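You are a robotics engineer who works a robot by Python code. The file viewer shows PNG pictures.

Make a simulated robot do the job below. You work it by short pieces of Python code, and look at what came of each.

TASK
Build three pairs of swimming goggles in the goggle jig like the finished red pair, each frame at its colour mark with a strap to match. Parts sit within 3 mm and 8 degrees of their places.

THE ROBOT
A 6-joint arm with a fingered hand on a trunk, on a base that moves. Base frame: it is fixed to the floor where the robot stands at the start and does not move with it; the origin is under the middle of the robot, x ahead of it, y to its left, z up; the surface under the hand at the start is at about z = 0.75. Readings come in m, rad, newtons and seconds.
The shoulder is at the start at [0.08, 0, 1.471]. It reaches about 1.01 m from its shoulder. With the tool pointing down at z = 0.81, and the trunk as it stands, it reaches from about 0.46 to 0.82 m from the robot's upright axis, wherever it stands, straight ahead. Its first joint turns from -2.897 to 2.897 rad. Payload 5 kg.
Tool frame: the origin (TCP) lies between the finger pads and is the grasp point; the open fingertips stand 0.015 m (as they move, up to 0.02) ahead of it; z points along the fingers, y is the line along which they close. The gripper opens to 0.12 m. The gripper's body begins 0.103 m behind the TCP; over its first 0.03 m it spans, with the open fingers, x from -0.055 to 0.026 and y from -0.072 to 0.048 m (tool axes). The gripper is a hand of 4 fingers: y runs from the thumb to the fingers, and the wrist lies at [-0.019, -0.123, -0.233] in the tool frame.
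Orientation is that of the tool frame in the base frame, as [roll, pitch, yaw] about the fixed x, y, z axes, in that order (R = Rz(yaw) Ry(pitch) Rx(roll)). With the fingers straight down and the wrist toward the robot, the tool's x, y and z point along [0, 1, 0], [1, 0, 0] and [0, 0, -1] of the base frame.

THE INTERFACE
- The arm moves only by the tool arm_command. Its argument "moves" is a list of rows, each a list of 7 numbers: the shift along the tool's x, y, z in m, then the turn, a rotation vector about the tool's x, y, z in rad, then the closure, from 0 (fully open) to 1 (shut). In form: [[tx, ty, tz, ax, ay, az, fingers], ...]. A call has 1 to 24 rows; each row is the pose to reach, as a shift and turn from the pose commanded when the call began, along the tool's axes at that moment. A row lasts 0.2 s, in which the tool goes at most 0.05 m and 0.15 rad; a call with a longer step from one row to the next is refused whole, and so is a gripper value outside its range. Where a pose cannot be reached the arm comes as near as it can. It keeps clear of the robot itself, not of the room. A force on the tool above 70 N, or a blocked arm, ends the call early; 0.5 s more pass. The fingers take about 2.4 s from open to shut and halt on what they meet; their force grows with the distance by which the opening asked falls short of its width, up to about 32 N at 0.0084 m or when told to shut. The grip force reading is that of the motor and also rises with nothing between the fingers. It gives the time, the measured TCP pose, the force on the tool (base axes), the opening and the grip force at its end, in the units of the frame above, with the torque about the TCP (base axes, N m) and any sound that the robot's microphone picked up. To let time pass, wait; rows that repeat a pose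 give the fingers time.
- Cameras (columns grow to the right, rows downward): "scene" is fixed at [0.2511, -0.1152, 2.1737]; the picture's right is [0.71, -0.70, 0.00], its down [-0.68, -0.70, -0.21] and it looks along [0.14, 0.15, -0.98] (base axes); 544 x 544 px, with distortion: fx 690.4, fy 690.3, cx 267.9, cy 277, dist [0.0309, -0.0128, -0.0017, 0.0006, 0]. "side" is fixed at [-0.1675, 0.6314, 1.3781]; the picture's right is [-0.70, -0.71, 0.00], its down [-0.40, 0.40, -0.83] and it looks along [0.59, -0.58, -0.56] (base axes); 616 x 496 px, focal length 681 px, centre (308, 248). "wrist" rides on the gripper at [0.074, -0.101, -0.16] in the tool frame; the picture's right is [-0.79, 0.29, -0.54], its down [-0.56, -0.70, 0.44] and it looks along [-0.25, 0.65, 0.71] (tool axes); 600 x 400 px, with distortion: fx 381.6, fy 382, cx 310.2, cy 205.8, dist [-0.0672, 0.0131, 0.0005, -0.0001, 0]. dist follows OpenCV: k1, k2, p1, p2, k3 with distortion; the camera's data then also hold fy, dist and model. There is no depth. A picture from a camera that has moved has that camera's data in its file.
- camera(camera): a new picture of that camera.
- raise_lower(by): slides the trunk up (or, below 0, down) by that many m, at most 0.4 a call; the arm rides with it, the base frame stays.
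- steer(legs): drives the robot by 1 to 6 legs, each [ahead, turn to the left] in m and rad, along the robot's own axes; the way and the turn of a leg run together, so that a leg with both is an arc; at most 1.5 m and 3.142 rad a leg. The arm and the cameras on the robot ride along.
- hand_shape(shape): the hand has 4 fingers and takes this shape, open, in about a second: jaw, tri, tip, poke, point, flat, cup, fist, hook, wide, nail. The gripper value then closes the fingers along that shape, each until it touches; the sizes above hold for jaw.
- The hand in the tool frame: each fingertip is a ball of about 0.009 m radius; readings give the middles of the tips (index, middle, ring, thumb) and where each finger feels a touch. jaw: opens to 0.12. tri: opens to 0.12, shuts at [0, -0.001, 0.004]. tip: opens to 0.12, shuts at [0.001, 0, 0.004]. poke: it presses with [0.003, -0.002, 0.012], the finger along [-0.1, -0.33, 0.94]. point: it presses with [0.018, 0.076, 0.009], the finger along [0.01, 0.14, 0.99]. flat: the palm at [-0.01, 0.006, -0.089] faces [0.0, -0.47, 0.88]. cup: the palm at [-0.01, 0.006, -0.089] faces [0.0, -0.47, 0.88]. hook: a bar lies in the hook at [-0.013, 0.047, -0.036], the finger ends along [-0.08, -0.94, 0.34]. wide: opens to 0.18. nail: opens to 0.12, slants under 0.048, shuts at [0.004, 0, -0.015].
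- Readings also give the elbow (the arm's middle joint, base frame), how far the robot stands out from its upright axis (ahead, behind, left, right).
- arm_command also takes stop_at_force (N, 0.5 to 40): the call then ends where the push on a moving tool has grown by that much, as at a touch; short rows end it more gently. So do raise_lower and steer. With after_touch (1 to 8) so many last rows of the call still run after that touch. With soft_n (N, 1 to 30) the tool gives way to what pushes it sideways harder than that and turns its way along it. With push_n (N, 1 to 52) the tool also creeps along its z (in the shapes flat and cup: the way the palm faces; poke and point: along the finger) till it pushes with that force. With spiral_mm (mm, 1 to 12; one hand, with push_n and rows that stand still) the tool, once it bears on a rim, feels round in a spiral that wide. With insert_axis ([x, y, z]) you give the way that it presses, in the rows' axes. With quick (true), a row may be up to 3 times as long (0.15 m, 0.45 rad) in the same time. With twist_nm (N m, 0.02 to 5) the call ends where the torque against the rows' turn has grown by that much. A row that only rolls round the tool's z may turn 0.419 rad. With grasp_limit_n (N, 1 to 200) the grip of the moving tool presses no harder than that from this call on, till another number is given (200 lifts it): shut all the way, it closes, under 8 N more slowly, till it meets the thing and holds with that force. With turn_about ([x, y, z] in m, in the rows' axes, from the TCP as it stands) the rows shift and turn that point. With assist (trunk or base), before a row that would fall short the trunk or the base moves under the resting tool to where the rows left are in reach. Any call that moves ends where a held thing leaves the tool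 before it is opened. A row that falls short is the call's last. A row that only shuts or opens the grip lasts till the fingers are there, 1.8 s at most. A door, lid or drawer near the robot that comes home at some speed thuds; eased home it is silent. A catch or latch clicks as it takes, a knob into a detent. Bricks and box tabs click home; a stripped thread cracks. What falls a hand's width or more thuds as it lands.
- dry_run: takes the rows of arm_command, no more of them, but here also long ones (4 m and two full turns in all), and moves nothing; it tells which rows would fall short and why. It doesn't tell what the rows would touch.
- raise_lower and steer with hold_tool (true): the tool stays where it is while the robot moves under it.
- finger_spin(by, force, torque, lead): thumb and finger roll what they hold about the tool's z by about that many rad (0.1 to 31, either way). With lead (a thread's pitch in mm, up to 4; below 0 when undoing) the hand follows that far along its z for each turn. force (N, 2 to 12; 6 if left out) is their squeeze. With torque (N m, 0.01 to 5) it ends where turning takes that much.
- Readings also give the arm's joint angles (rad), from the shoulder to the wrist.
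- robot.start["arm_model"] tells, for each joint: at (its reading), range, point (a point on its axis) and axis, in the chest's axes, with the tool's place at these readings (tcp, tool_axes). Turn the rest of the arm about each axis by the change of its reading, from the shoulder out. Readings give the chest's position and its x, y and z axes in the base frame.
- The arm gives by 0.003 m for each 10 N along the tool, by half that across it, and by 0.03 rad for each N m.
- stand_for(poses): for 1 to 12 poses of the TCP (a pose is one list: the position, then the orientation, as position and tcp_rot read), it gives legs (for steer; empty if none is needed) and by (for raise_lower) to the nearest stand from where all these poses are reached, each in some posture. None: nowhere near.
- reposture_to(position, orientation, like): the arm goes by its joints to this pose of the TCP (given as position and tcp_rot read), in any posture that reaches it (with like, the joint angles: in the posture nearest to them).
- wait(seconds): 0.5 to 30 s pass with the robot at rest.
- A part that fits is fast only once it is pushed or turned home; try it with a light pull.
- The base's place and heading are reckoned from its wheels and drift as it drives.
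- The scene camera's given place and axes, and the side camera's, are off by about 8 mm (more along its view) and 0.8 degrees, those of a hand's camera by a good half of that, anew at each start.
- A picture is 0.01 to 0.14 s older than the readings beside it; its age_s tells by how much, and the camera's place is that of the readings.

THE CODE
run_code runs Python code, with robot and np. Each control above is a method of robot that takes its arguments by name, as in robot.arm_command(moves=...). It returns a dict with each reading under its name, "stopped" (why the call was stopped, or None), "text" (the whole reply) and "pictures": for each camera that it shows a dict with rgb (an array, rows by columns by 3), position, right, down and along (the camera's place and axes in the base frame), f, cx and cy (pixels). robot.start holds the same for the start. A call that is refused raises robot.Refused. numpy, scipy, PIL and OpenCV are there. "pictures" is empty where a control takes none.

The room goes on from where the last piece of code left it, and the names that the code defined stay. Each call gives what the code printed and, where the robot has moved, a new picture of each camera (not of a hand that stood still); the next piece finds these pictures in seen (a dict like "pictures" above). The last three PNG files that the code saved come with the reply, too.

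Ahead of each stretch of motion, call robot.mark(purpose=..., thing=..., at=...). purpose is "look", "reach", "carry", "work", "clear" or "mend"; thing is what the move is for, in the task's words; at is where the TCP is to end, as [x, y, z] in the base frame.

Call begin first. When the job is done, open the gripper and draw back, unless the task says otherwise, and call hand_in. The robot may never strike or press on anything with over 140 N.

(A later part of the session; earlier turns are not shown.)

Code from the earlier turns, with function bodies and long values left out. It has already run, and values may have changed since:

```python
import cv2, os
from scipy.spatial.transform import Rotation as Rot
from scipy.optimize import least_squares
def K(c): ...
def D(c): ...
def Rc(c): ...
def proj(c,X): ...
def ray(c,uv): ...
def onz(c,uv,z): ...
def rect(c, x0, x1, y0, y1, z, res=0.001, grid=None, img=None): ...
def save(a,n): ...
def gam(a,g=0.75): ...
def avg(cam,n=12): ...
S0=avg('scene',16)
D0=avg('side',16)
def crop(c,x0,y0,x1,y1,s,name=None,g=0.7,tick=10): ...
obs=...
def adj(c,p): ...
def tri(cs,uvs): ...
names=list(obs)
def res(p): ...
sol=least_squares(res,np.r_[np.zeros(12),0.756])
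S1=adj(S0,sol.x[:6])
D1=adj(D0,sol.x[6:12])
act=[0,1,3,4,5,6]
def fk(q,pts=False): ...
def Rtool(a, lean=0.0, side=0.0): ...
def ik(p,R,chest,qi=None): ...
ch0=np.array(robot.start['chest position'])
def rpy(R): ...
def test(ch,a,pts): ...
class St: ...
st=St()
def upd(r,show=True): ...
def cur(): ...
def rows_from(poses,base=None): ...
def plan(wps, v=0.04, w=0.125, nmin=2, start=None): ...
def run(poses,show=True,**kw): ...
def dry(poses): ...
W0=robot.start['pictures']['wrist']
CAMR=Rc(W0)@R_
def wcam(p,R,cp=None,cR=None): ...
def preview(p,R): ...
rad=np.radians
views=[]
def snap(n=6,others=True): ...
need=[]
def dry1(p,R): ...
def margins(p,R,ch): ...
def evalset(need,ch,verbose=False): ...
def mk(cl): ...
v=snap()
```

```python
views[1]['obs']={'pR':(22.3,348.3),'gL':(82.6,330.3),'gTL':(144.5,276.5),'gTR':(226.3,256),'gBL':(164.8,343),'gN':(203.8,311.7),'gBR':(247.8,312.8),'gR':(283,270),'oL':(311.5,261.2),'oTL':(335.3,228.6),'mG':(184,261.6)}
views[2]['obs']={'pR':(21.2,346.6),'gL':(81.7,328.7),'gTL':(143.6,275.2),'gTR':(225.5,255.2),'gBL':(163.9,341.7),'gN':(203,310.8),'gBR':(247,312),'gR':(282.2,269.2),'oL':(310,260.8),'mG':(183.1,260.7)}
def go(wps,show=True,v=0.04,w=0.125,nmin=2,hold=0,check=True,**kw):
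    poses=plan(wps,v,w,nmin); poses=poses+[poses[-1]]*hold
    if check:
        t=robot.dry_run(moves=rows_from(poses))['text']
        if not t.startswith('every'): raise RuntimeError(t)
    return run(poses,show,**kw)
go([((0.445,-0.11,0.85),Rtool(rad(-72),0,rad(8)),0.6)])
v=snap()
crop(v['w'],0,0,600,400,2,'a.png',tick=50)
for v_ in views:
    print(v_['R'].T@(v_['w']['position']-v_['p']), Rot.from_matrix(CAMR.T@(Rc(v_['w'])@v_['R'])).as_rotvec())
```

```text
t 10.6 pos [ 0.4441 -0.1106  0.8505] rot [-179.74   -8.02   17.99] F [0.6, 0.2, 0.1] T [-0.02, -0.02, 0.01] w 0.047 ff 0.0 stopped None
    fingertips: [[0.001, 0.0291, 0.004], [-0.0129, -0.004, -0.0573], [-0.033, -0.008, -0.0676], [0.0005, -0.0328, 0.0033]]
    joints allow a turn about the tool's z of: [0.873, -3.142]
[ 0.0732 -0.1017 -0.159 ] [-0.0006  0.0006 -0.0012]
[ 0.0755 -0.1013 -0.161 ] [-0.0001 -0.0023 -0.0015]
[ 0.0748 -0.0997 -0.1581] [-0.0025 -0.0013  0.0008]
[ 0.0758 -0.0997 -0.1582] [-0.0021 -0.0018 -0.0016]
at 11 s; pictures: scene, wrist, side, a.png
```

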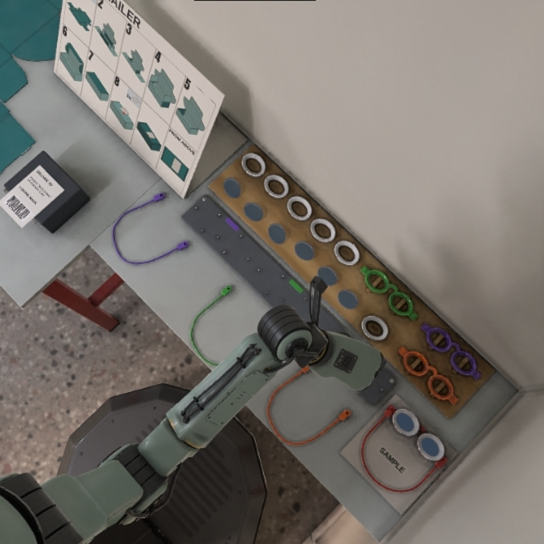

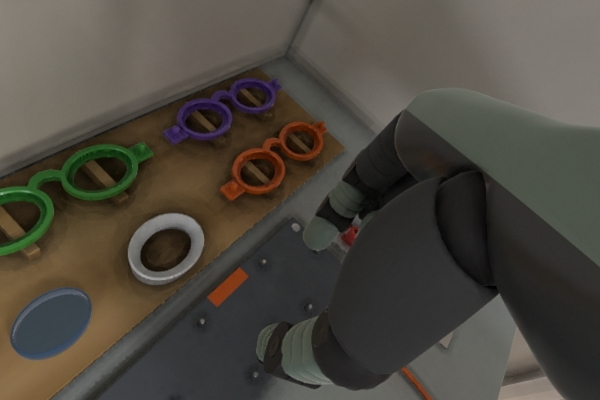

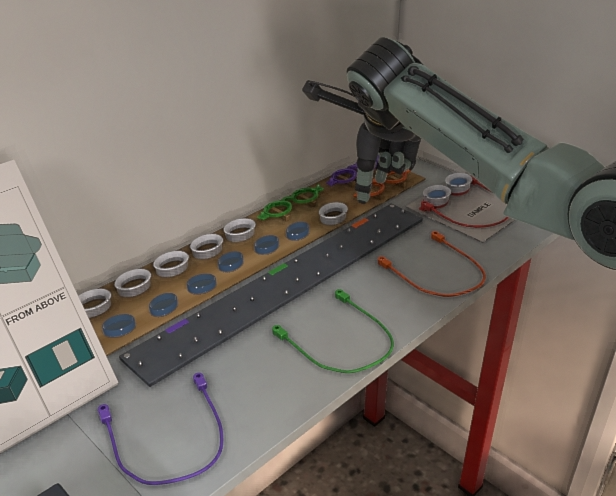

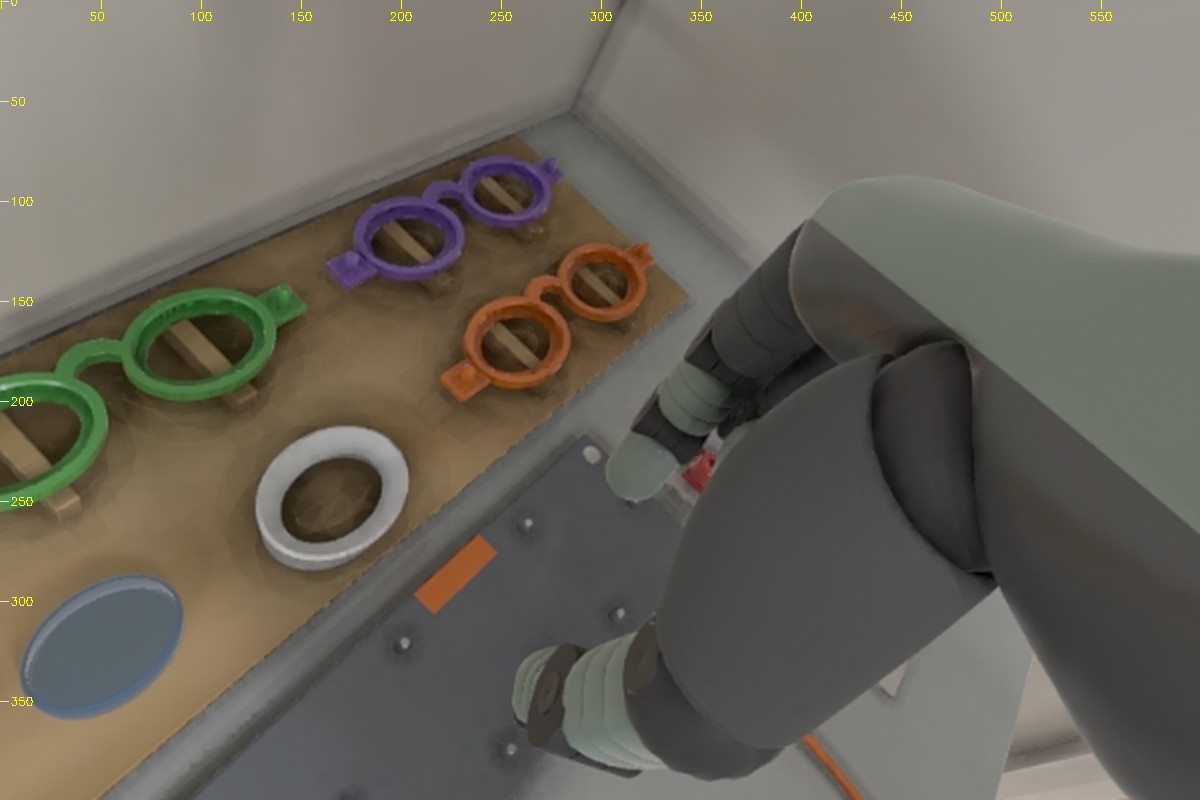

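```python
crop(v['w'],190,210,360,400,6,'a.png',tick=20)
crop(v['w'],0,130,170,265,8,'b.png',tick=20)
crop(v['w'],155,65,350,210,7,'c.png',tick=20)
```

```text
at 11 s; pictures: a.png, b.png, c.png
```

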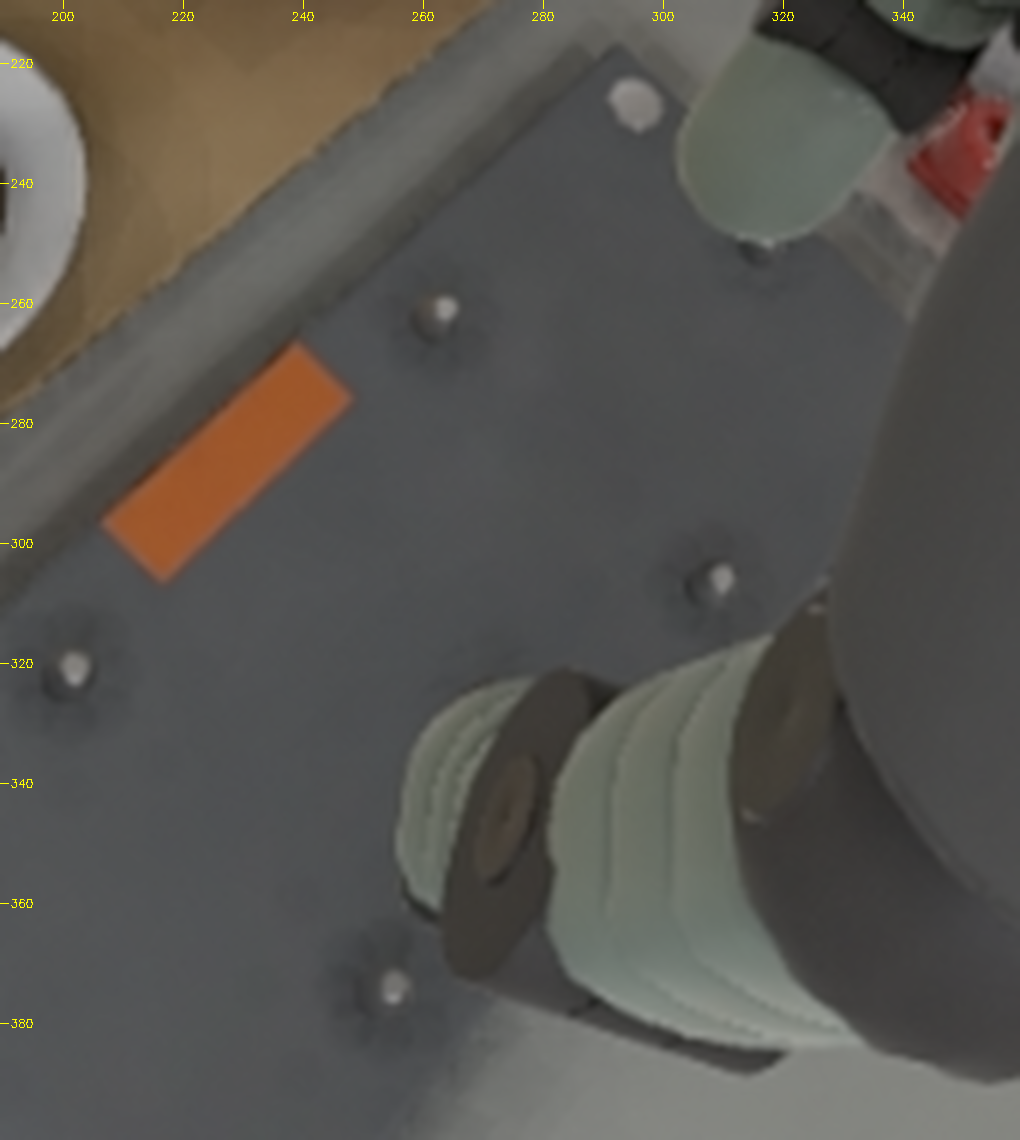

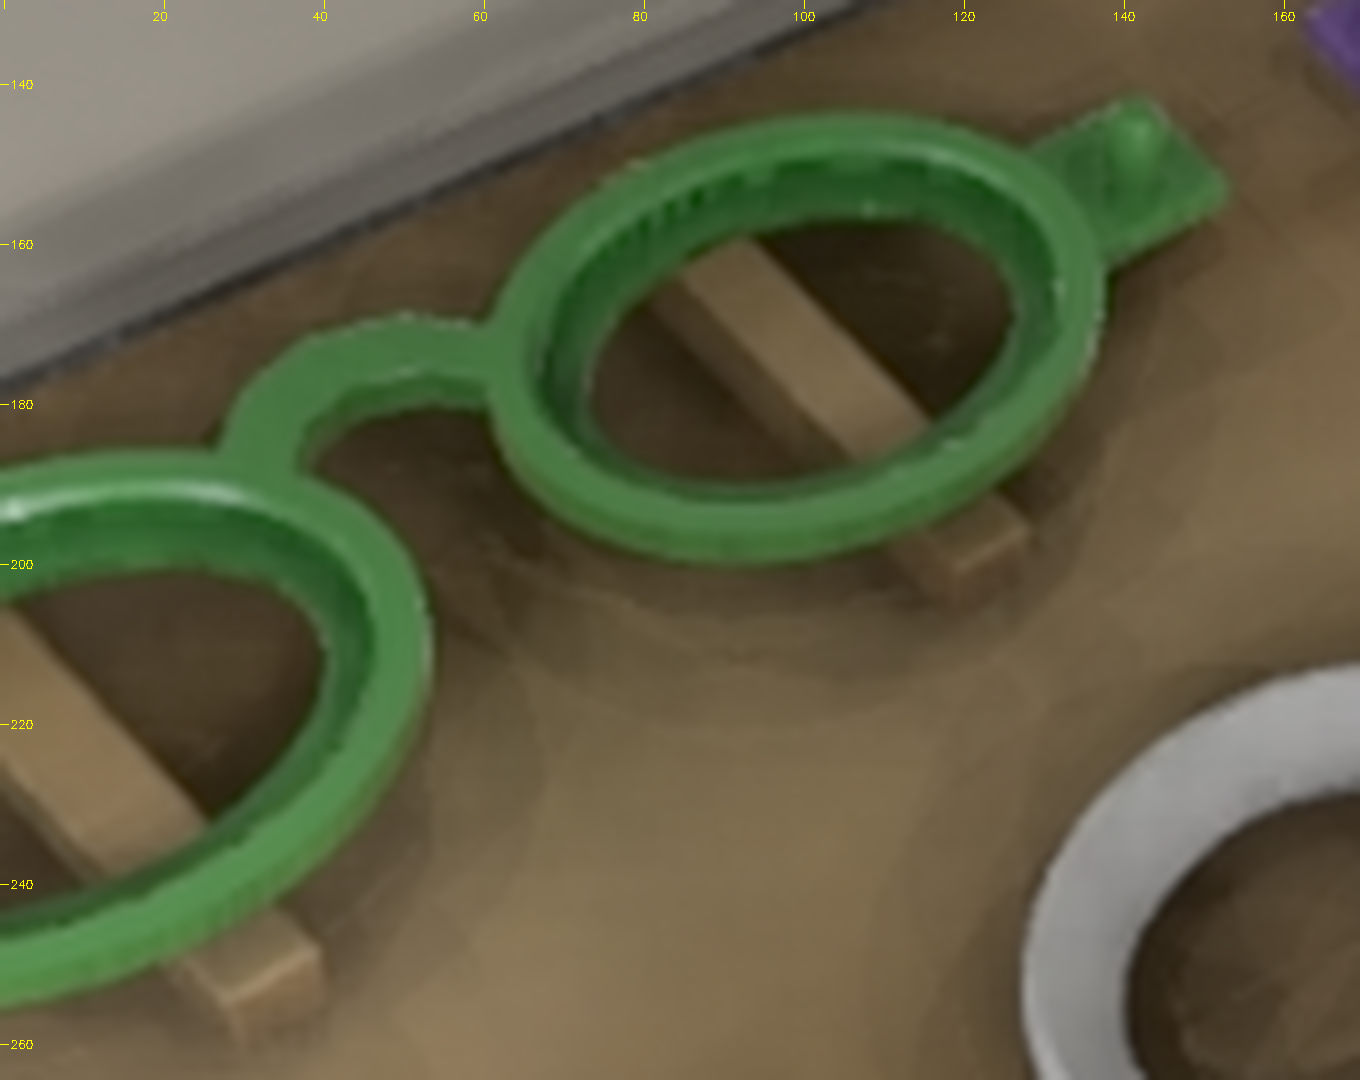

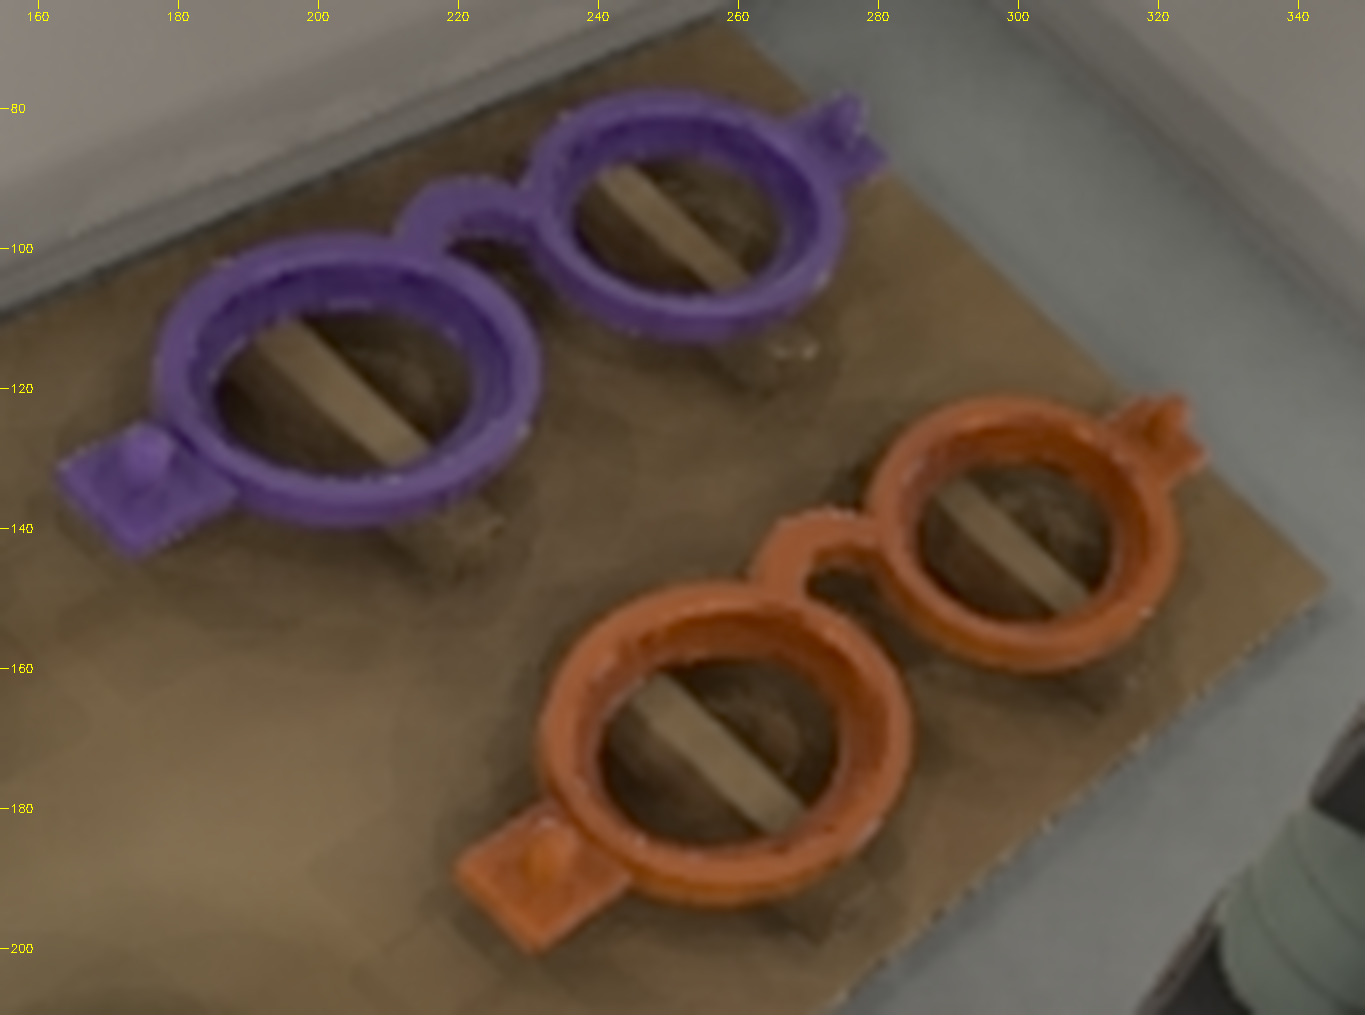

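```python
from scipy.ndimage import map_coordinates, gaussian_filter
views[3]['obs']={'oTL':(201.8,320.8),'oTR':(263.7,260.8),'oBR':(309.7,305.8),'oBL':(255.1,374),'scrR':(295.4,226.8),'mO':(227.9,286.2),'tray1':(344.5,147.3),'card2':(445.7,349)}
def samp(img,uv):
    uv=np.asarray(uv); return np.stack([map_coordinates(img[...,k],[uv[...,1],uv[...,0]],order=1,mode='nearest') for k in range(3)],-1)
def tipfit(v,a0=60,a1=190,guess=None,dbg=False):
    c=v['w']; X=v['p']+v['R']@v['tips'][0]
    u=proj(c,X)+np.array([-3.,3.]) if guess is None else np.array(guess,float); dist=np.linalg.norm(X-c['position']); r0=0.009*382/dist
    for it in range(3):
        pts=[]
        for a in np.radians(np.arange(a0,a1,6)):
            rs=np.arange(r0-(7 if it==0 else 3),r0+(7 if it==0 else 3),0.1); d=np.array([np.cos(a),np.sin(a)])
            col=samp(c['rgbf'],u+rs[:,None]*d); g=np.linalg.norm(gaussian_filter(np.gradient(col,axis=0),(5,0)),axis=1)
            pts.append(u+rs[np.argmax(g)]*d)
        pts=np.array(pts); s=least_squares(lambda x:np.r_[np.linalg.norm(pts-x[:2],axis=1)-x[2],(x[2]-r0)*0.2],np.r_[u,r0],loss='soft_l1',f_scale=0.3); u=s.x[:2]
    return s.x,r0,proj(c,X),np.std(s.fun)
for v_ in views: print(tipfit(v_))
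save(np.hstack([crop(v_['w'],295,165,355,260,6) for v_ in views]),'a.png')
```

```text
(array([330.9362, 198.9157,  14.2615]), np.float64(14.046815944242892), array([335.487 , 202.1787]), np.float64(0.13624957304518412))
(array([329.6529, 211.9871,  12.3265]), np.float64(14.426938744705346), array([331.9487, 220.0781]), np.float64(1.4053953781361754))
(array([325.7853, 216.0578,  15.2577]), np.float64(14.761888412119196), array([332.628 , 222.5896]), np.float64(1.1080041206844333))
(array([322.4176, 250.1019,  14.2824]), np.float64(15.6101106077953), array([324.3902, 246.5524]), np.float64(1.4869880862569185))
at 11 s; pictures: a.png
```

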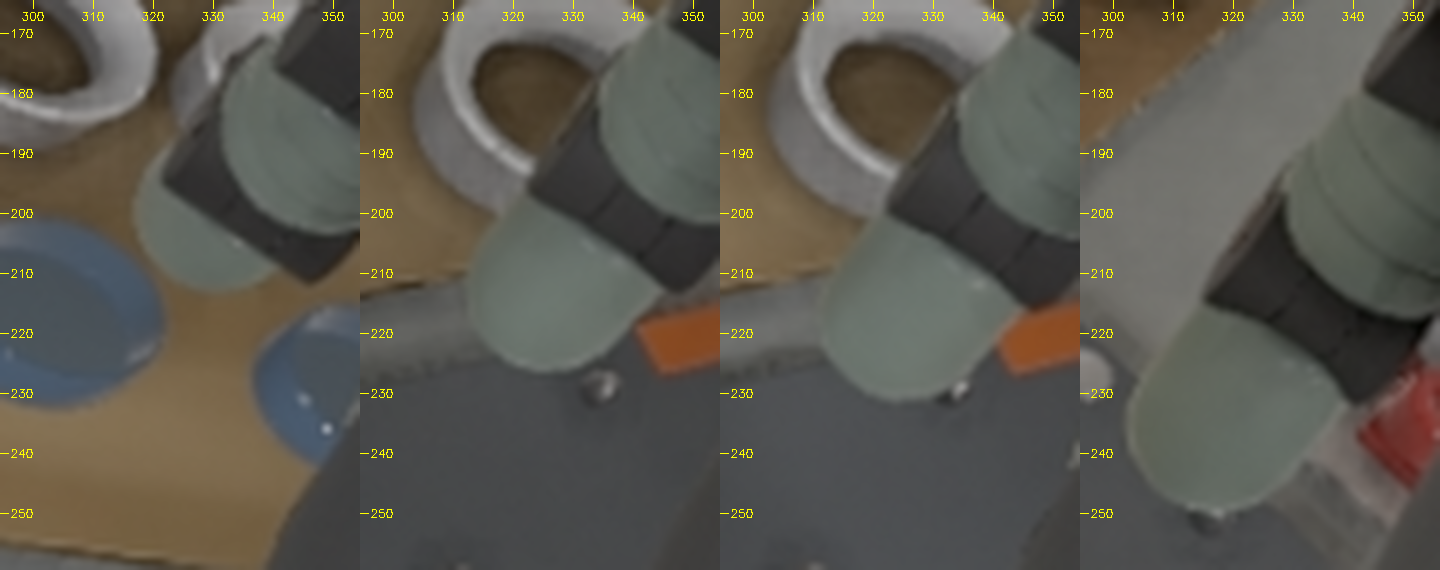

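```python
allv=[{'w':W0,'p':np.array(robot.start['position']),'R':Rot.from_euler('xyz',robot.start['tcp_rot']).as_matrix()}]+views
CAMp=np.mean([x['R'].T@(x['w']['position']-x['p']) for x in allv],0)
CAMR=Rot.from_matrix([Rc(x['w'])@x['R'] for x in allv]).mean().as_matrix()
print(CAMp,CAMR)
cT=wcam(np.zeros(3),np.eye(3))
for v_,g in zip(views,[(331,199),(326.5,212),(325.5,216.3),(317.8,234.2)]):
    f=tipfit(v_,guess=g); v_['tipuv']=f[0][:2]; print(f[0],f[1],f[3],proj(cT,v_['tips'][0]),proj(cT,v_['tips'][0])-f[0][:2])
def toolpose(c):
    R=Rc(c).T@CAMR; return c['position']-R@CAMp,R
def fkpose(r):
    p,R=fk(np.array(r['joint angles'])); C=np.array(r['chest axes']).T; return np.array(r['chest position'])+C@p,C@R
for v_ in views:
    pc,Rc_=toolpose(v_['w']); pf,Rf=fkpose(v_['r']); print('read',v_['p'],'cam',pc,'fk',pf)
print('cmd: .42 .21 .90 ; .445 -.11 .85')
```

```text
[ 0.0745 -0.1007 -0.159 ] [[-0.7885  0.2879 -0.5434]
 [-0.5606 -0.6999  0.4426]
 [-0.2529  0.6537  0.7133]]
[330.8987 198.9621  14.2149] 14.046815944242892 0.1154544797819776 [337.3758 204.5453] [6.4771 5.5832]
[325.9003 212.6234  13.8736] 14.426938744705346 0.17172465058317005 [332.3803 218.3124] [6.48  5.689]
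[325.0732 217.5178  13.7963] 14.761888412119196 0.48088326387885855 [331.3054 221.8325] [6.2322 4.3147]
[317.3212 234.9692  15.2059] 15.6101106077953 0.19474948228217862 [321.9849 244.9366] [4.6637 9.9674]
read [0.4206 0.2107 0.8982] cam [0.419  0.2097 0.8984] fk [0.4206 0.2104 0.8985]
read [0.4144 0.0543 0.8776] cam [0.4148 0.0554 0.8797] fk [0.416  0.0554 0.8786]
read [0.4136 0.0558 0.8791] cam [0.4145 0.0555 0.8781] fk [0.4153 0.0559 0.8799]
read [ 0.4441 -0.1106  0.8505] cam [ 0.4457 -0.1108  0.8498] fk [ 0.4462 -0.1113  0.8506]
cmd: .42 .21 .90 ; .445 -.11 .85
at 11 s; pictures: none, as the robot has not moved
```

```python
def vpose(v_):
    pc,Rc_=toolpose(v_['w']); pf,Rf=fkpose(v_['r'])
    return (v_['p']*2+pc*2+pf)/5, Rot.from_matrix([v_['R'],Rc_,Rf]).mean().as_matrix()
def pert(p,R,d): return p+d[:3],Rot.from_rotvec(d[3:6]).as_matrix()@R
def he(h): return CAMp+h[:3],CAMR@Rot.from_rotvec(h[3:6]).as_matrix().T
PIN=[n for n in names if n[0] in 'pgo' and len(n)<=3]
def BA(verbose=True):
    global S1,D1,PT,HE,HEp,HER,BAx
    vs=[v_ for v_ in views if v_.get('obs')]
    nms=sorted(set(list(obs)+[n for v_ in vs for n in v_['obs']]))
    X0=[PT[n] if ('PT' in globals() and n in PT) else (tri([S1,D1],obs[n]) if n in obs else onz(*[(v_['w'],v_['obs'][n]) for v_ in vs if n in v_['obs']][0],0.76)[0]) for n in nms]
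    idx={n:i for i,n in enumerate(nms)}; nv=len(vs); vp=[vpose(v_) for v_ in vs]
    so=np.array([obs[n][0] for n in obs]); do=np.array([obs[n][1] for n in obs]); oi=[idx[n] for n in obs]
    def unpack(x): return x[:6],x[6:12],x[12:18],x[18:21],x[21:23],x[23:23+6*nv].reshape(nv,6),x[23+6*nv:].reshape(-1,3)
    def vcam(i,h,od,dv):
        p,R=pert(*vp[i],dv[i])
        if any(vs[i] is u for u in views[:2]):
            Rz=Rot.from_rotvec([0,0,od[2]]).as_matrix(); p=Rz@p+[od[0],od[1],0]; R=Rz@R
        return wcam(p,R,*he(h)),p,R
    def f(x):
        a,b,h,od,zz,dv,X=unpack(x); r=[]
        r.append(((proj(adj(S0,a),X[oi])-so)/.35).ravel()); r.append(((proj(adj(D0,b),X[oi])-do)/.45).ravel())
        for i,v_ in enumerate(vs):
            c,_,_=vcam(i,h,od,dv); r.append(((proj(c,X[[idx[n] for n in v_['obs']]])-np.array(list(v_['obs'].values())))/.4).ravel())
        cT=wcam(np.zeros(3),np.eye(3),*he(h))
        for v_ in views:
            if 'tipuv' in v_: r.append((proj(cT,v_['tips'][0])-v_['tipuv'])/np.array([1.2,2.2]))
        r+=[a[:3]/.006,a[3:]/.009,b[:3]/.006,b[3:]/.009,h[:3]/.003,h[3:]/.005,od/[.002,.002,.003],(dv/[.0006,.0006,.0006,.0015,.0015,.0015]).ravel()]
        r.append((X[[idx[n] for n in PIN],2]-zz[0])/.0003); r.append((X[[idx[n] for n in('mP','mG','mO')],2]-zz[1])/.0002)
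        return np.concatenate(r)
    x0=np.r_[sol.x[:12],np.zeros(9),0.76,0.756,np.zeros(6*nv),np.ravel(X0)]
    s=least_squares(f,x0,loss='soft_l1',f_scale=2,x_scale=0.001); a,b,h,od,zz,dv,X=unpack(s.x); BAx=s
    S1=adj(S0,a); D1=adj(D0,b); PT=dict(zip(nms,X)); HE=h; HEp,HER=he(h)
    for i,v_ in enumerate(vs): c,p,R=vcam(i,h,od,dv); v_['c']={**c,'rgb':v_['w']['rgb'],'rgbf':v_['w']['rgbf']}; v_['pp'],v_['RR']=p,R
    C=np.linalg.inv(s.jac.T@s.jac); sd=np.sqrt(np.diag(C))
    if verbose:
        print('cost',s.cost,len(s.fun),'he',h,'sd',sd[12:18],'odo',od,'z',zz,sd[21:23]); print(dv)
        print('sd of gN',sd[23+6*nv:].reshape(-1,3)[idx['gN']])
BA()
for n in PT: print(n,PT[n])
```

```text
cost 34.77206972438668 319 he [-0.0051 -0.0011  0.0008 -0.0015 -0.0045 -0.0046] sd [0.0009 0.0018 0.0017 0.0034 0.0026 0.0034] odo [0.0008 0.0004 0.0016] z [0.7591 0.7555] [0.0022 0.0024]
[[ 0.0003  0.0002  0.0005 -0.0002 -0.0003  0.0002]
 [-0.0002 -0.0001 -0.     -0.0001  0.0001  0.0004]
 [-0.      0.0002 -0.     -0.0001  0.      0.0005]
 [-0.     -0.0003 -0.0004  0.0002  0.0001 -0.0004]]
sd of gN [0.0011 0.0016 0.0023]
card1 [ 0.4609 -0.2293  0.7506]
card2 [ 0.2991 -0.229   0.7492]
gBL [0.423  0.1003 0.7592]
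gBR [0.4227 0.0341 0.7592]
gL [0.4479 0.1462 0.7592]
gN [0.4347 0.0672 0.7591]
gR [ 0.4472 -0.0118  0.7592]
gTL [0.4725 0.1002 0.7591]
gTR [0.4722 0.0341 0.7591]
hGL [0.3752 0.163  0.7584]
hGR [0.3695 0.0429 0.7578]
hOL [ 0.3801 -0.0667  0.758 ]
hOR [ 0.3646 -0.1857  0.7587]
hPL [0.4172 0.4103 0.7567]
hPR [0.3776 0.2965 0.7582]
mG [0.4774 0.0678 0.7555]
mO [ 0.4771 -0.1228  0.7555]
mP [0.4781 0.2579 0.7555]
oBL [ 0.4225 -0.0901  0.7591]
oBR [ 0.4223 -0.1563  0.7592]
oL [ 0.4471 -0.0442  0.7593]
oN [ 0.4343 -0.1231  0.7592]
oR [ 0.4466 -0.2023  0.7592]
oTL [ 0.4722 -0.0903  0.7591]
oTR [ 0.4719 -0.1568  0.7591]
pBL [0.4237 0.291  0.7591]
pBR [0.4234 0.2247 0.759 ]
pL [0.4486 0.3367 0.7591]
pN [0.4353 0.2577 0.7591]
pR [0.448  0.1788 0.7592]
pTL [0.4733 0.2907 0.7591]
pTR [0.4729 0.2246 0.7591]
scrL [0.4748 0.3398 0.7575]
scrR [ 0.474  -0.205   0.7563]
signBot [0.4456 0.3729 0.7506]
signTop [0.596  0.3718 1.0134]
tray1 [ 0.4997 -0.3372  0.7513]
at 11 s; pictures: none, as the robot has not moved
```

```python
TH=np.linspace(0,2*np.pi,48,endpoint=False)
def ell(a,b,z,c=(0,0)): return np.c_[c[0]+b*np.cos(TH),c[1]+a*np.sin(TH),np.full(len(TH),z)]   # long axis along local y
def place(Pl,pose):
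    if isinstance(pose,tuple): return Pl@pose[1].T+pose[0]
    x,y,z,t=pose; c,s=np.cos(t),np.sin(t); return Pl@np.array([[c,s,0],[-s,c,0],[0,0,1]])+[x,y,z]
SS=4
class Canvas:
    def __init__(s,c,box): s.c=c; s.box=box; s.sh=((box[3]-box[1])*SS,(box[2]-box[0])*SS)
    def px(s,X): return ((proj(s.c,X)-s.box[:2]+0.5)*SS-0.5).astype(np.float32)
    def poly(s,X,hull=True):
        u=s.px(X)
        if hull: u=cv2.convexHull(u)[:,0]
        m=np.zeros(s.sh,np.uint8); cv2.fillPoly(m,[np.round(u*64).astype(np.int32)],255,cv2.LINE_AA,6); return m
    def down(s,m): return cv2.resize(m.astype(np.float32)/255,(s.sh[1]//SS,s.sh[0]//SS),interpolation=cv2.INTER_AREA)
FP=dict(a=.027,b=.0225,h=.006,ai=.0225,bi=.018,al=.020,bl=.0155,hl=.0015,d=.033,ty=.077,tw=.0075,th=.003,sy=.069,sr=.002,sh=.012,br=.0085,bx=.009,bw=.003,bh=.004)
def frame_mask(cv,pose,F):
    m=np.zeros(cv.sh,np.uint8); T=lambda X:place(X,pose)
    for s in(1,-1):
        c=(0,s*F['d'])
        o=cv.poly(T(np.r_[ell(F['a'],F['b'],0,c),ell(F['a'],F['b'],F['h'],c)]))
        hole=np.minimum.reduce([cv.poly(T(ell(F['ai'],F['bi'],F['h'],c))),cv.poly(T(ell(F['al'],F['bl'],0,c))),cv.poly(T(ell(F['al'],F['bl'],F['hl'],c)))])
        m=np.maximum(m,np.minimum(o,255-hole))
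        m=np.maximum(m,cv.poly(T(np.array([(x,s*y,z) for x in(-F['tw'],F['tw']) for y in(F['d']+F['a']-.003,F['ty']) for z in(0,F['th'])]))))
        m=np.maximum(m,cv.poly(T(np.r_[ell(F['sr'],F['sr'],0,(0,s*F['sy'])),ell(F['sr'],F['sr'],F['sh']-.002,(0,s*F['sy'])),ell(F['sr']*.4,F['sr']*.4,F['sh'],(0,s*F['sy']))]))); 
    an=np.linspace(-np.pi/2,np.pi/2,7)
    for a0,a1 in zip(an,an[1:]):
        m=np.maximum(m,cv.poly(T(np.array([(F['bx']+r*np.cos(a),r*np.sin(a),z) for a in(a0-.03,a1+.03) for r in(F['br']-F['bw'],F['br']+F['bw']) for z in(0,F['bh'])]))))
    return m
def colscore(img,col):
    f=img.astype(np.float32)+4; s=f.sum(-1); r,g,b=f[...,0]/s,f[...,1]/s,f[...,2]/s
    if col=='g': return np.clip((g-r-0.02)/0.12,0,1)
    if col=='p': return np.clip((b-g+0.03)/0.14,0,1)
    if col=='o': return np.clip((r-g-0.14)/0.14,0,1)
def bbox(c,X,m=6):
    u=proj(c,X); H,W=c['rgb'].shape[:2]
    return np.array([max(0,int(u[:,0].min()-m)),max(0,int(u[:,1].min()-m)),min(W,int(u[:,0].max()+m+1)),min(H,int(u[:,1].max()+m+1))])
def withimg(c,src): return {**c,'rgb':src['rgb'],'rgbf':src['rgbf']}
FR={'g':[0.601,-0.075,0.762,0],'p':[0.601,-0.248,0.762,0],'o':[0.531,-0.248,0.762,0]}
cams={'g':[views[1]['c'],views[2]['c'],views[3]['c'],withimg(S1,S0),withimg(D1,D0)],'p':[views[3]['c'],withimg(S1,S0)],'o':[views[3]['c'],withimg(S1,S0),withimg(D1,D0)]}
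items=[]
for k in FR:
    for c in cams[k]:
        b=bbox(c,place(np.array([(x,y,z) for x in(-.026,.026) for y in(-.082,.082) for z in(0,.012)]),FR[k]),5)
        items.append((k,Canvas(c,b),colscore(c['rgbf'][b[1]:b[3],b[0]:b[2]],k)))
def showfit(pairs,name,s=4):
    ims=[]
    for cv,m in pairs:
        b=cv.box; o=crop(cv.c,*b,SS,tick=0); cs,_=cv2.findContours((m>127).astype(np.uint8),cv2.RETR_LIST,cv2.CHAIN_APPROX_NONE); cv2.drawContours(o,cs,-1,(255,255,0),1); ims.append(o)
    W=1500; rows=[[]]
    for i in ims:
        if sum(j.shape[1] for j in rows[-1])+i.shape[1]>W and rows[-1]: rows.append([])
        rows[-1].append(i)
    W=max(sum(j.shape[1] for j in r_) for r_ in rows); out=[]
    for r_ in rows:
        h=max(j.shape[0] for j in r_); x=np.hstack([np.pad(j,((0,h-j.shape[0]),(0,0),(0,0))) for j in r_]); out.append(np.pad(x,((0,0),(0,W-x.shape[1]),(0,0))))
    save(np.vstack(out),name)
def gn(fun,x0,steps,it=8,lam=1e-3):
    x=np.array(x0,float); steps=np.array(steps,float); r=fun(x)
    for k in range(it):
        J=np.stack([(fun(x+np.eye(len(x))[i]*steps[i])-fun(x-np.eye(len(x))[i]*steps[i]))/2 for i in range(len(x))],1)
        A=J.T@J; dx=-np.linalg.solve(A+lam*np.diag(np.diag(A))+1e-3*np.eye(len(x)),J.T@r)
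        for a in(1,.5,.2):
            r2=fun(x+a*dx*steps)
            if r2@r2<r@r: x=x+a*dx*steps; r=r2; break
        else: break
        if np.abs(a*dx).max()<0.05: break
    return x,r@r
keys=['a','b','h','al','bl','d','ty','tw','th','sy','sh','br','bx','bw']
def mkF(x):
    F=dict(FP); F.update(zip(keys,x[10:])); F['ai']=F['al']+.0025; F['bi']=F['bl']+.0025; return F
def poses_(x): return {k:[x[3*i],x[3*i+1],x[9],x[3*i+2]] for i,k in enumerate(FR)}
def fun(x,sig):
    F=mkF(x); ps=poses_(x)
    return np.concatenate([cv2.GaussianBlur(cv.down(frame_mask(cv,ps[k],F))-sc,(0,0),sig).ravel() for k,cv,sc in items]+[(x[10:]-[FP[k] for k in keys])/.002])
x=np.r_[np.ravel([[FR[k][0],FR[k][1],0] for k in FR]),0.762,[FP[k] for k in keys]]
stp=np.r_[[.0004,.0004,.008]*3,[.0004]*(1+len(keys))]
import time; t0=time.time()
x,c_=gn(lambda x:fun(x,1.5),x,stp,4); x,c_=gn(lambda x:fun(x,0.7),x,stp,4); print(time.time()-t0,c_)
FR=poses_(x); FP=mkF(x); print({k:np.round(v_,4) for k,v_ in FR.items()},{k:round(float(v_),4) for k,v_ in FP.items()})
showfit([(cv,frame_mask(cv,FR[k],FP)) for k,cv,sc in items],'a.png')
```

```text
11.943526029586792 844.0295833412234
{'g': array([ 0.6005, -0.0784,  0.7612, -0.0024]), 'p': array([ 0.5999, -0.2487,  0.7612, -0.0022]), 'o': array([ 0.5319, -0.2485,  0.7612, -0.0019])} {'a': 0.0273, 'b': 0.0208, 'h': 0.006, 'ai': 0.021, 'bi': 0.0154, 'al': 0.0185, 'bl': 0.0129, 'hl': 0.0015, 'd': 0.0329, 'ty': 0.0748, 'tw': 0.0069, 'th': 0.0028, 'sy': 0.0684, 'sr': 0.002, 'sh': 0.0118, 'br': 0.0106, 'bx': 0.0063, 'bw': 0.0036, 'bh': 0.004}
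at 11 s; pictures: none, as the robot has not moved
```

View /workdir/runs/start0/a.png

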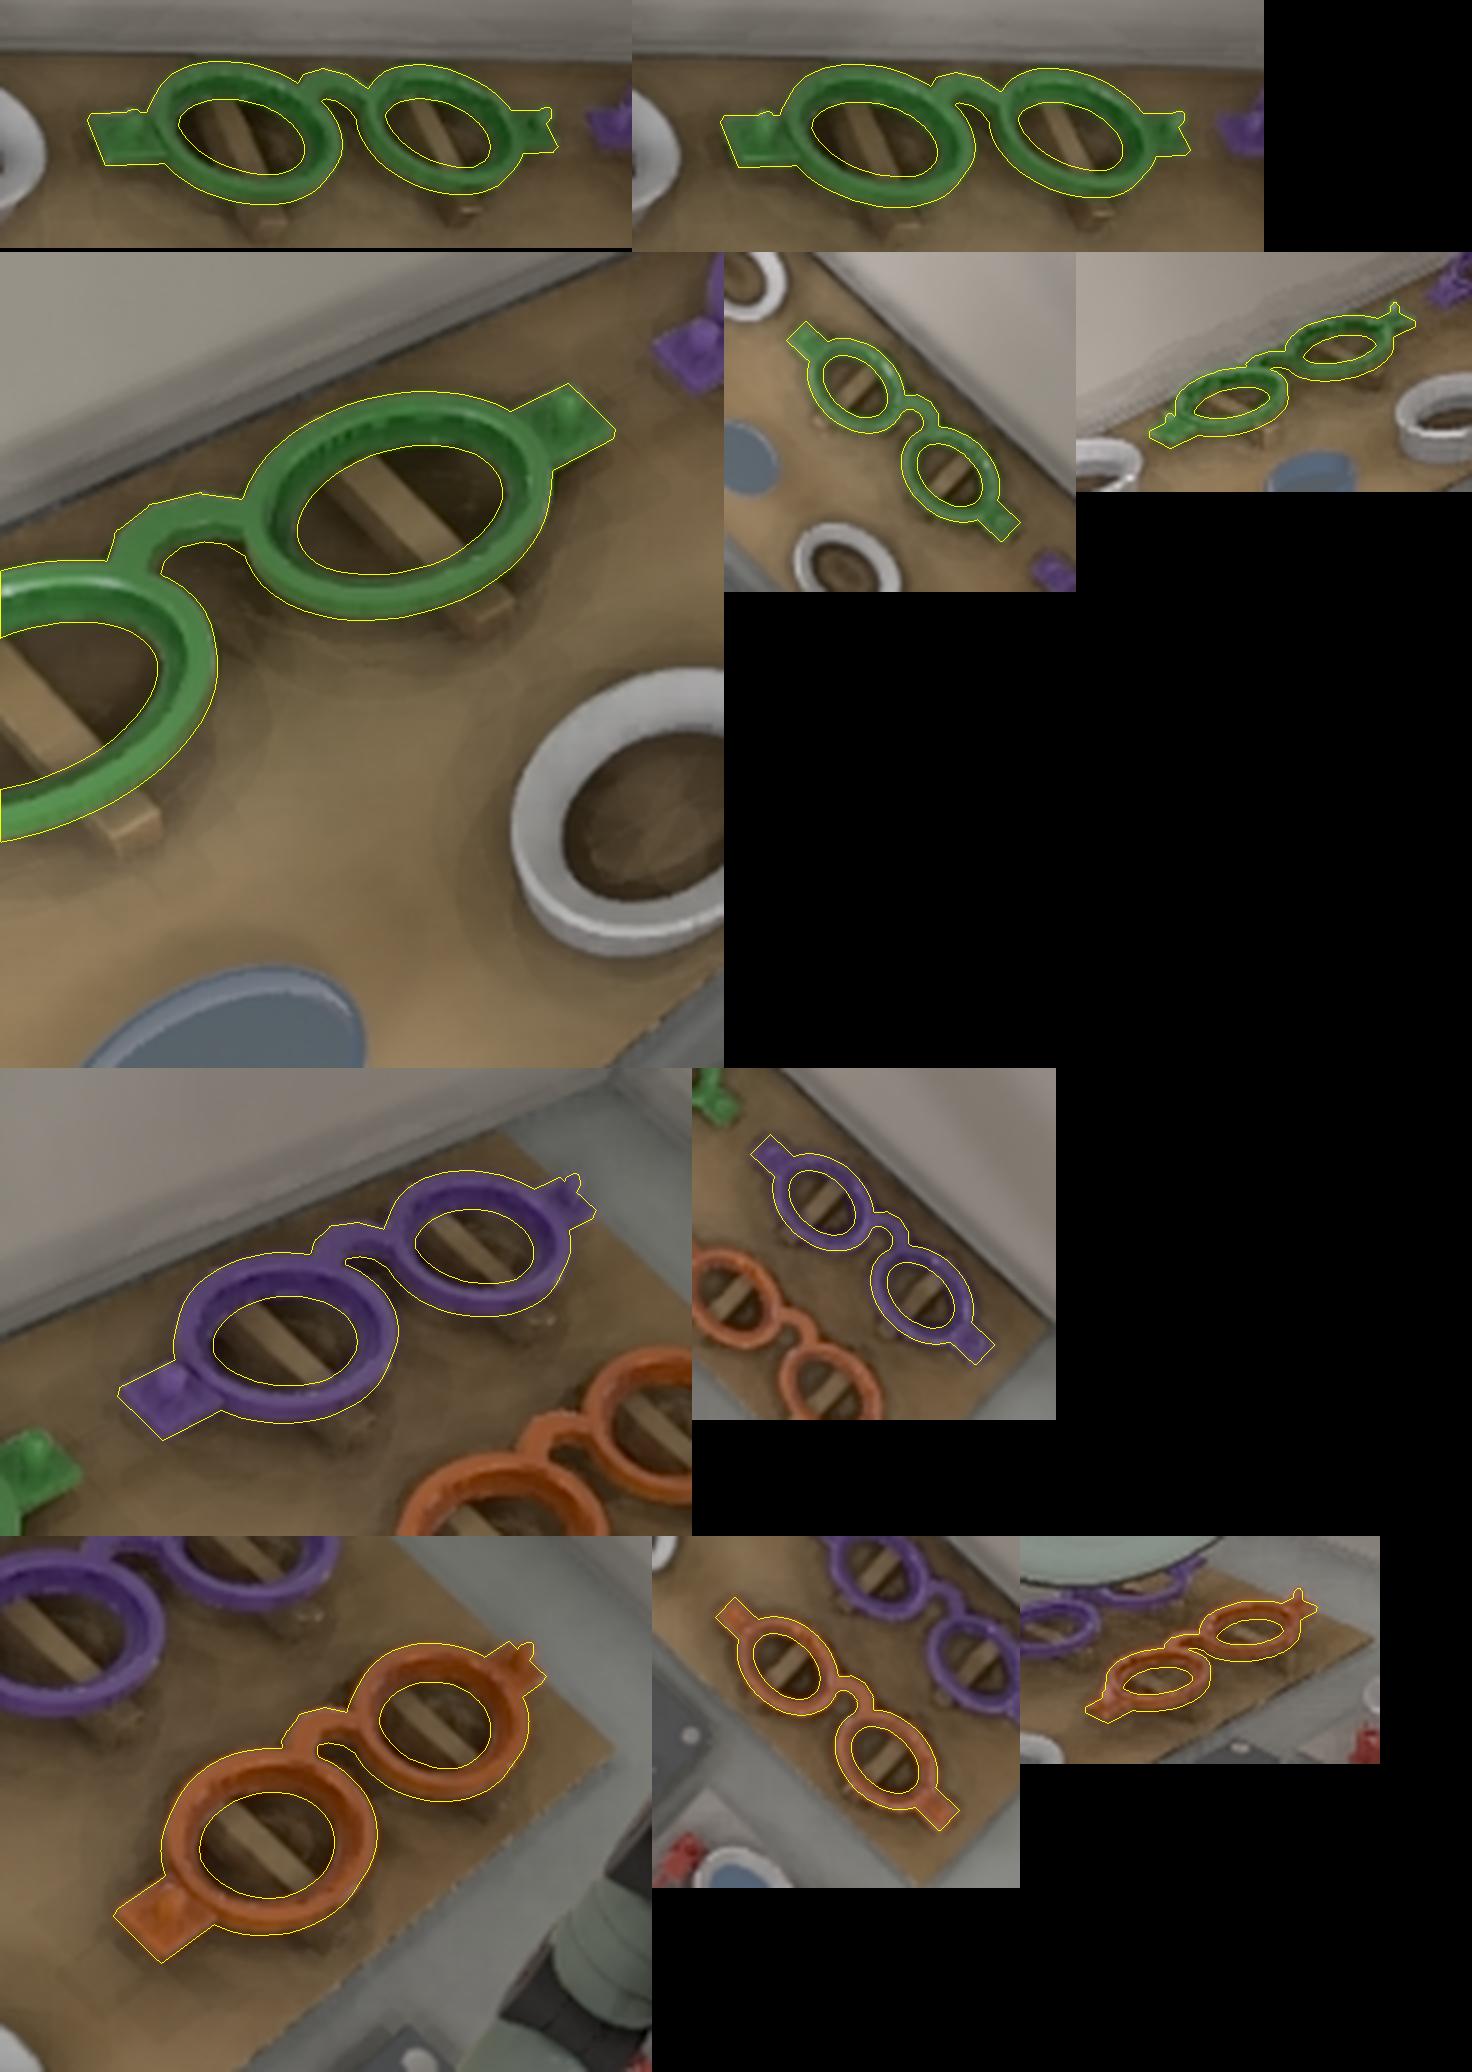

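```python
# room corner (vertical line) from several views
def vline(items):
    A=[];b=[]
    for c,uv in items:
        d=ray(c,uv)[0]; n=np.array([-d[1],d[0]]); n/=np.linalg.norm(n); A.append(n); b.append(n@c['position'][:2])
    return np.linalg.lstsq(np.array(A),np.array(b),rcond=None)[0]
print('corner',vline([(views[1]['c'],(470,63)),(views[1]['c'],(520,17)),(views[3]['c'],(295,35)),(views[3]['c'],(307,10)),(S1,(532,388.5)),(D1,(398.5,30))]))
print('skirting',onz(D1,[(280,475),(362,410)],0),'tray back',onz(views[3]['c'],[(0,177.5),(110,130),(257,68)],0.751))
st.est=(views[3]['pp'].copy(),views[3]['RR'].copy())
def cur(): return st.est[0].copy(),st.est[1].copy()
def meas(r):
    ps=[np.array(r['position'])]; Rs=[Rot.from_euler('xyz',r['tcp_rot']).as_matrix()]; w=[2]
    pf,Rf=fkpose(r); ps.append(pf-FKb); Rs.append(Rf); w.append(1)
    c=robot.camera(camera='wrist')['pictures']['wrist']; pc,Rc_=toolpose(c); ps.append(pc); Rs.append(Rc_); w.append(2)
    return np.average(ps,0,w),Rot.from_matrix(Rs).mean().as_matrix()
FKb=np.zeros(3)
def run(poses,show=True,**kw):
    assert len(poses)<=24,len(poses)
    r=robot.arm_command(moves=rows_from(poses),**kw); st.g=float(np.clip(poses[-1][2],0,1)); upd(r,show)
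    pm,Rm=meas(r); pt,Rt=poses[-1][:2]; st.m=(pm,Rm)
    if r['stopped'] is None and 'out of reach' not in r['text'] and not any(k in kw for k in('push_n','soft_n')) and np.linalg.norm(r['contact_force'])<2.5 and np.linalg.norm(pm-pt)<0.004:
        st.est=(0.6*pt+0.4*pm,Rot.from_matrix([Rt,Rm]).mean([.6,.4]).as_matrix())
    else: st.est=(pm,Rm)
    if show: print('   target',pt,'meas',pm,'rot err deg',np.degrees(Rot.from_matrix(Rm@Rt.T).as_rotvec()).round(2))
    return r
TIP=np.array([0.0005,-0.0005,0.004])
def tcp_for(B,R): return np.array(B,float)-R@TIP
def G(w): return 1-w/0.12
RF=Rtool(rad(-90.1),0,rad(23))
B=np.array([FR['o'][0],FR['o'][1],0.800])
robot.mark(purpose='reach',thing='orange frame',at=list(tcp_for([B[0],B[1],0.771],RF)))
go([(tcp_for(B+[-0.012,0.02,0.016],RF),Rtool(rad(-87),0,rad(20)),0.6),(tcp_for(B,RF),RF,0.6)])
v=snap()
crop(v['w'],0,0,600,400,2,'a.png',tick=50)
```

```text
corner [ 0.6428 -0.4034]
skirting [[ 0.6318 -0.0493  0.    ]
 [ 0.6291 -0.3438  0.    ]] tray back [[ 0.6383 -0.0622  0.751 ]
 [ 0.6368 -0.1475  0.751 ]
 [ 0.6352 -0.3354  0.751 ]]
t 12.3 pos [ 0.5297 -0.2488  0.804 ] rot [179.79 -23.09   0.  ] F [-0.3, -0.1, -0.3] T [-0.02, -0.01, -0.02] w 0.0483 ff 0.0 stopped None
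    fingertips: [[-0.001, 0.0329, 0.0047], [-0.0119, -0.004, -0.0559], [-0.0333, -0.0073, -0.0654], [-0.0001, -0.0346, 0.003]]
    joints allow a turn about the tool's z of: [1.92, -0.873]
   target [ 0.5299 -0.249   0.8035] meas [ 0.5292 -0.2491  0.805 ] rot err deg [-0.21 -0.11  0.06]
at 12 s; pictures: scene, wrist, side, a.png
```

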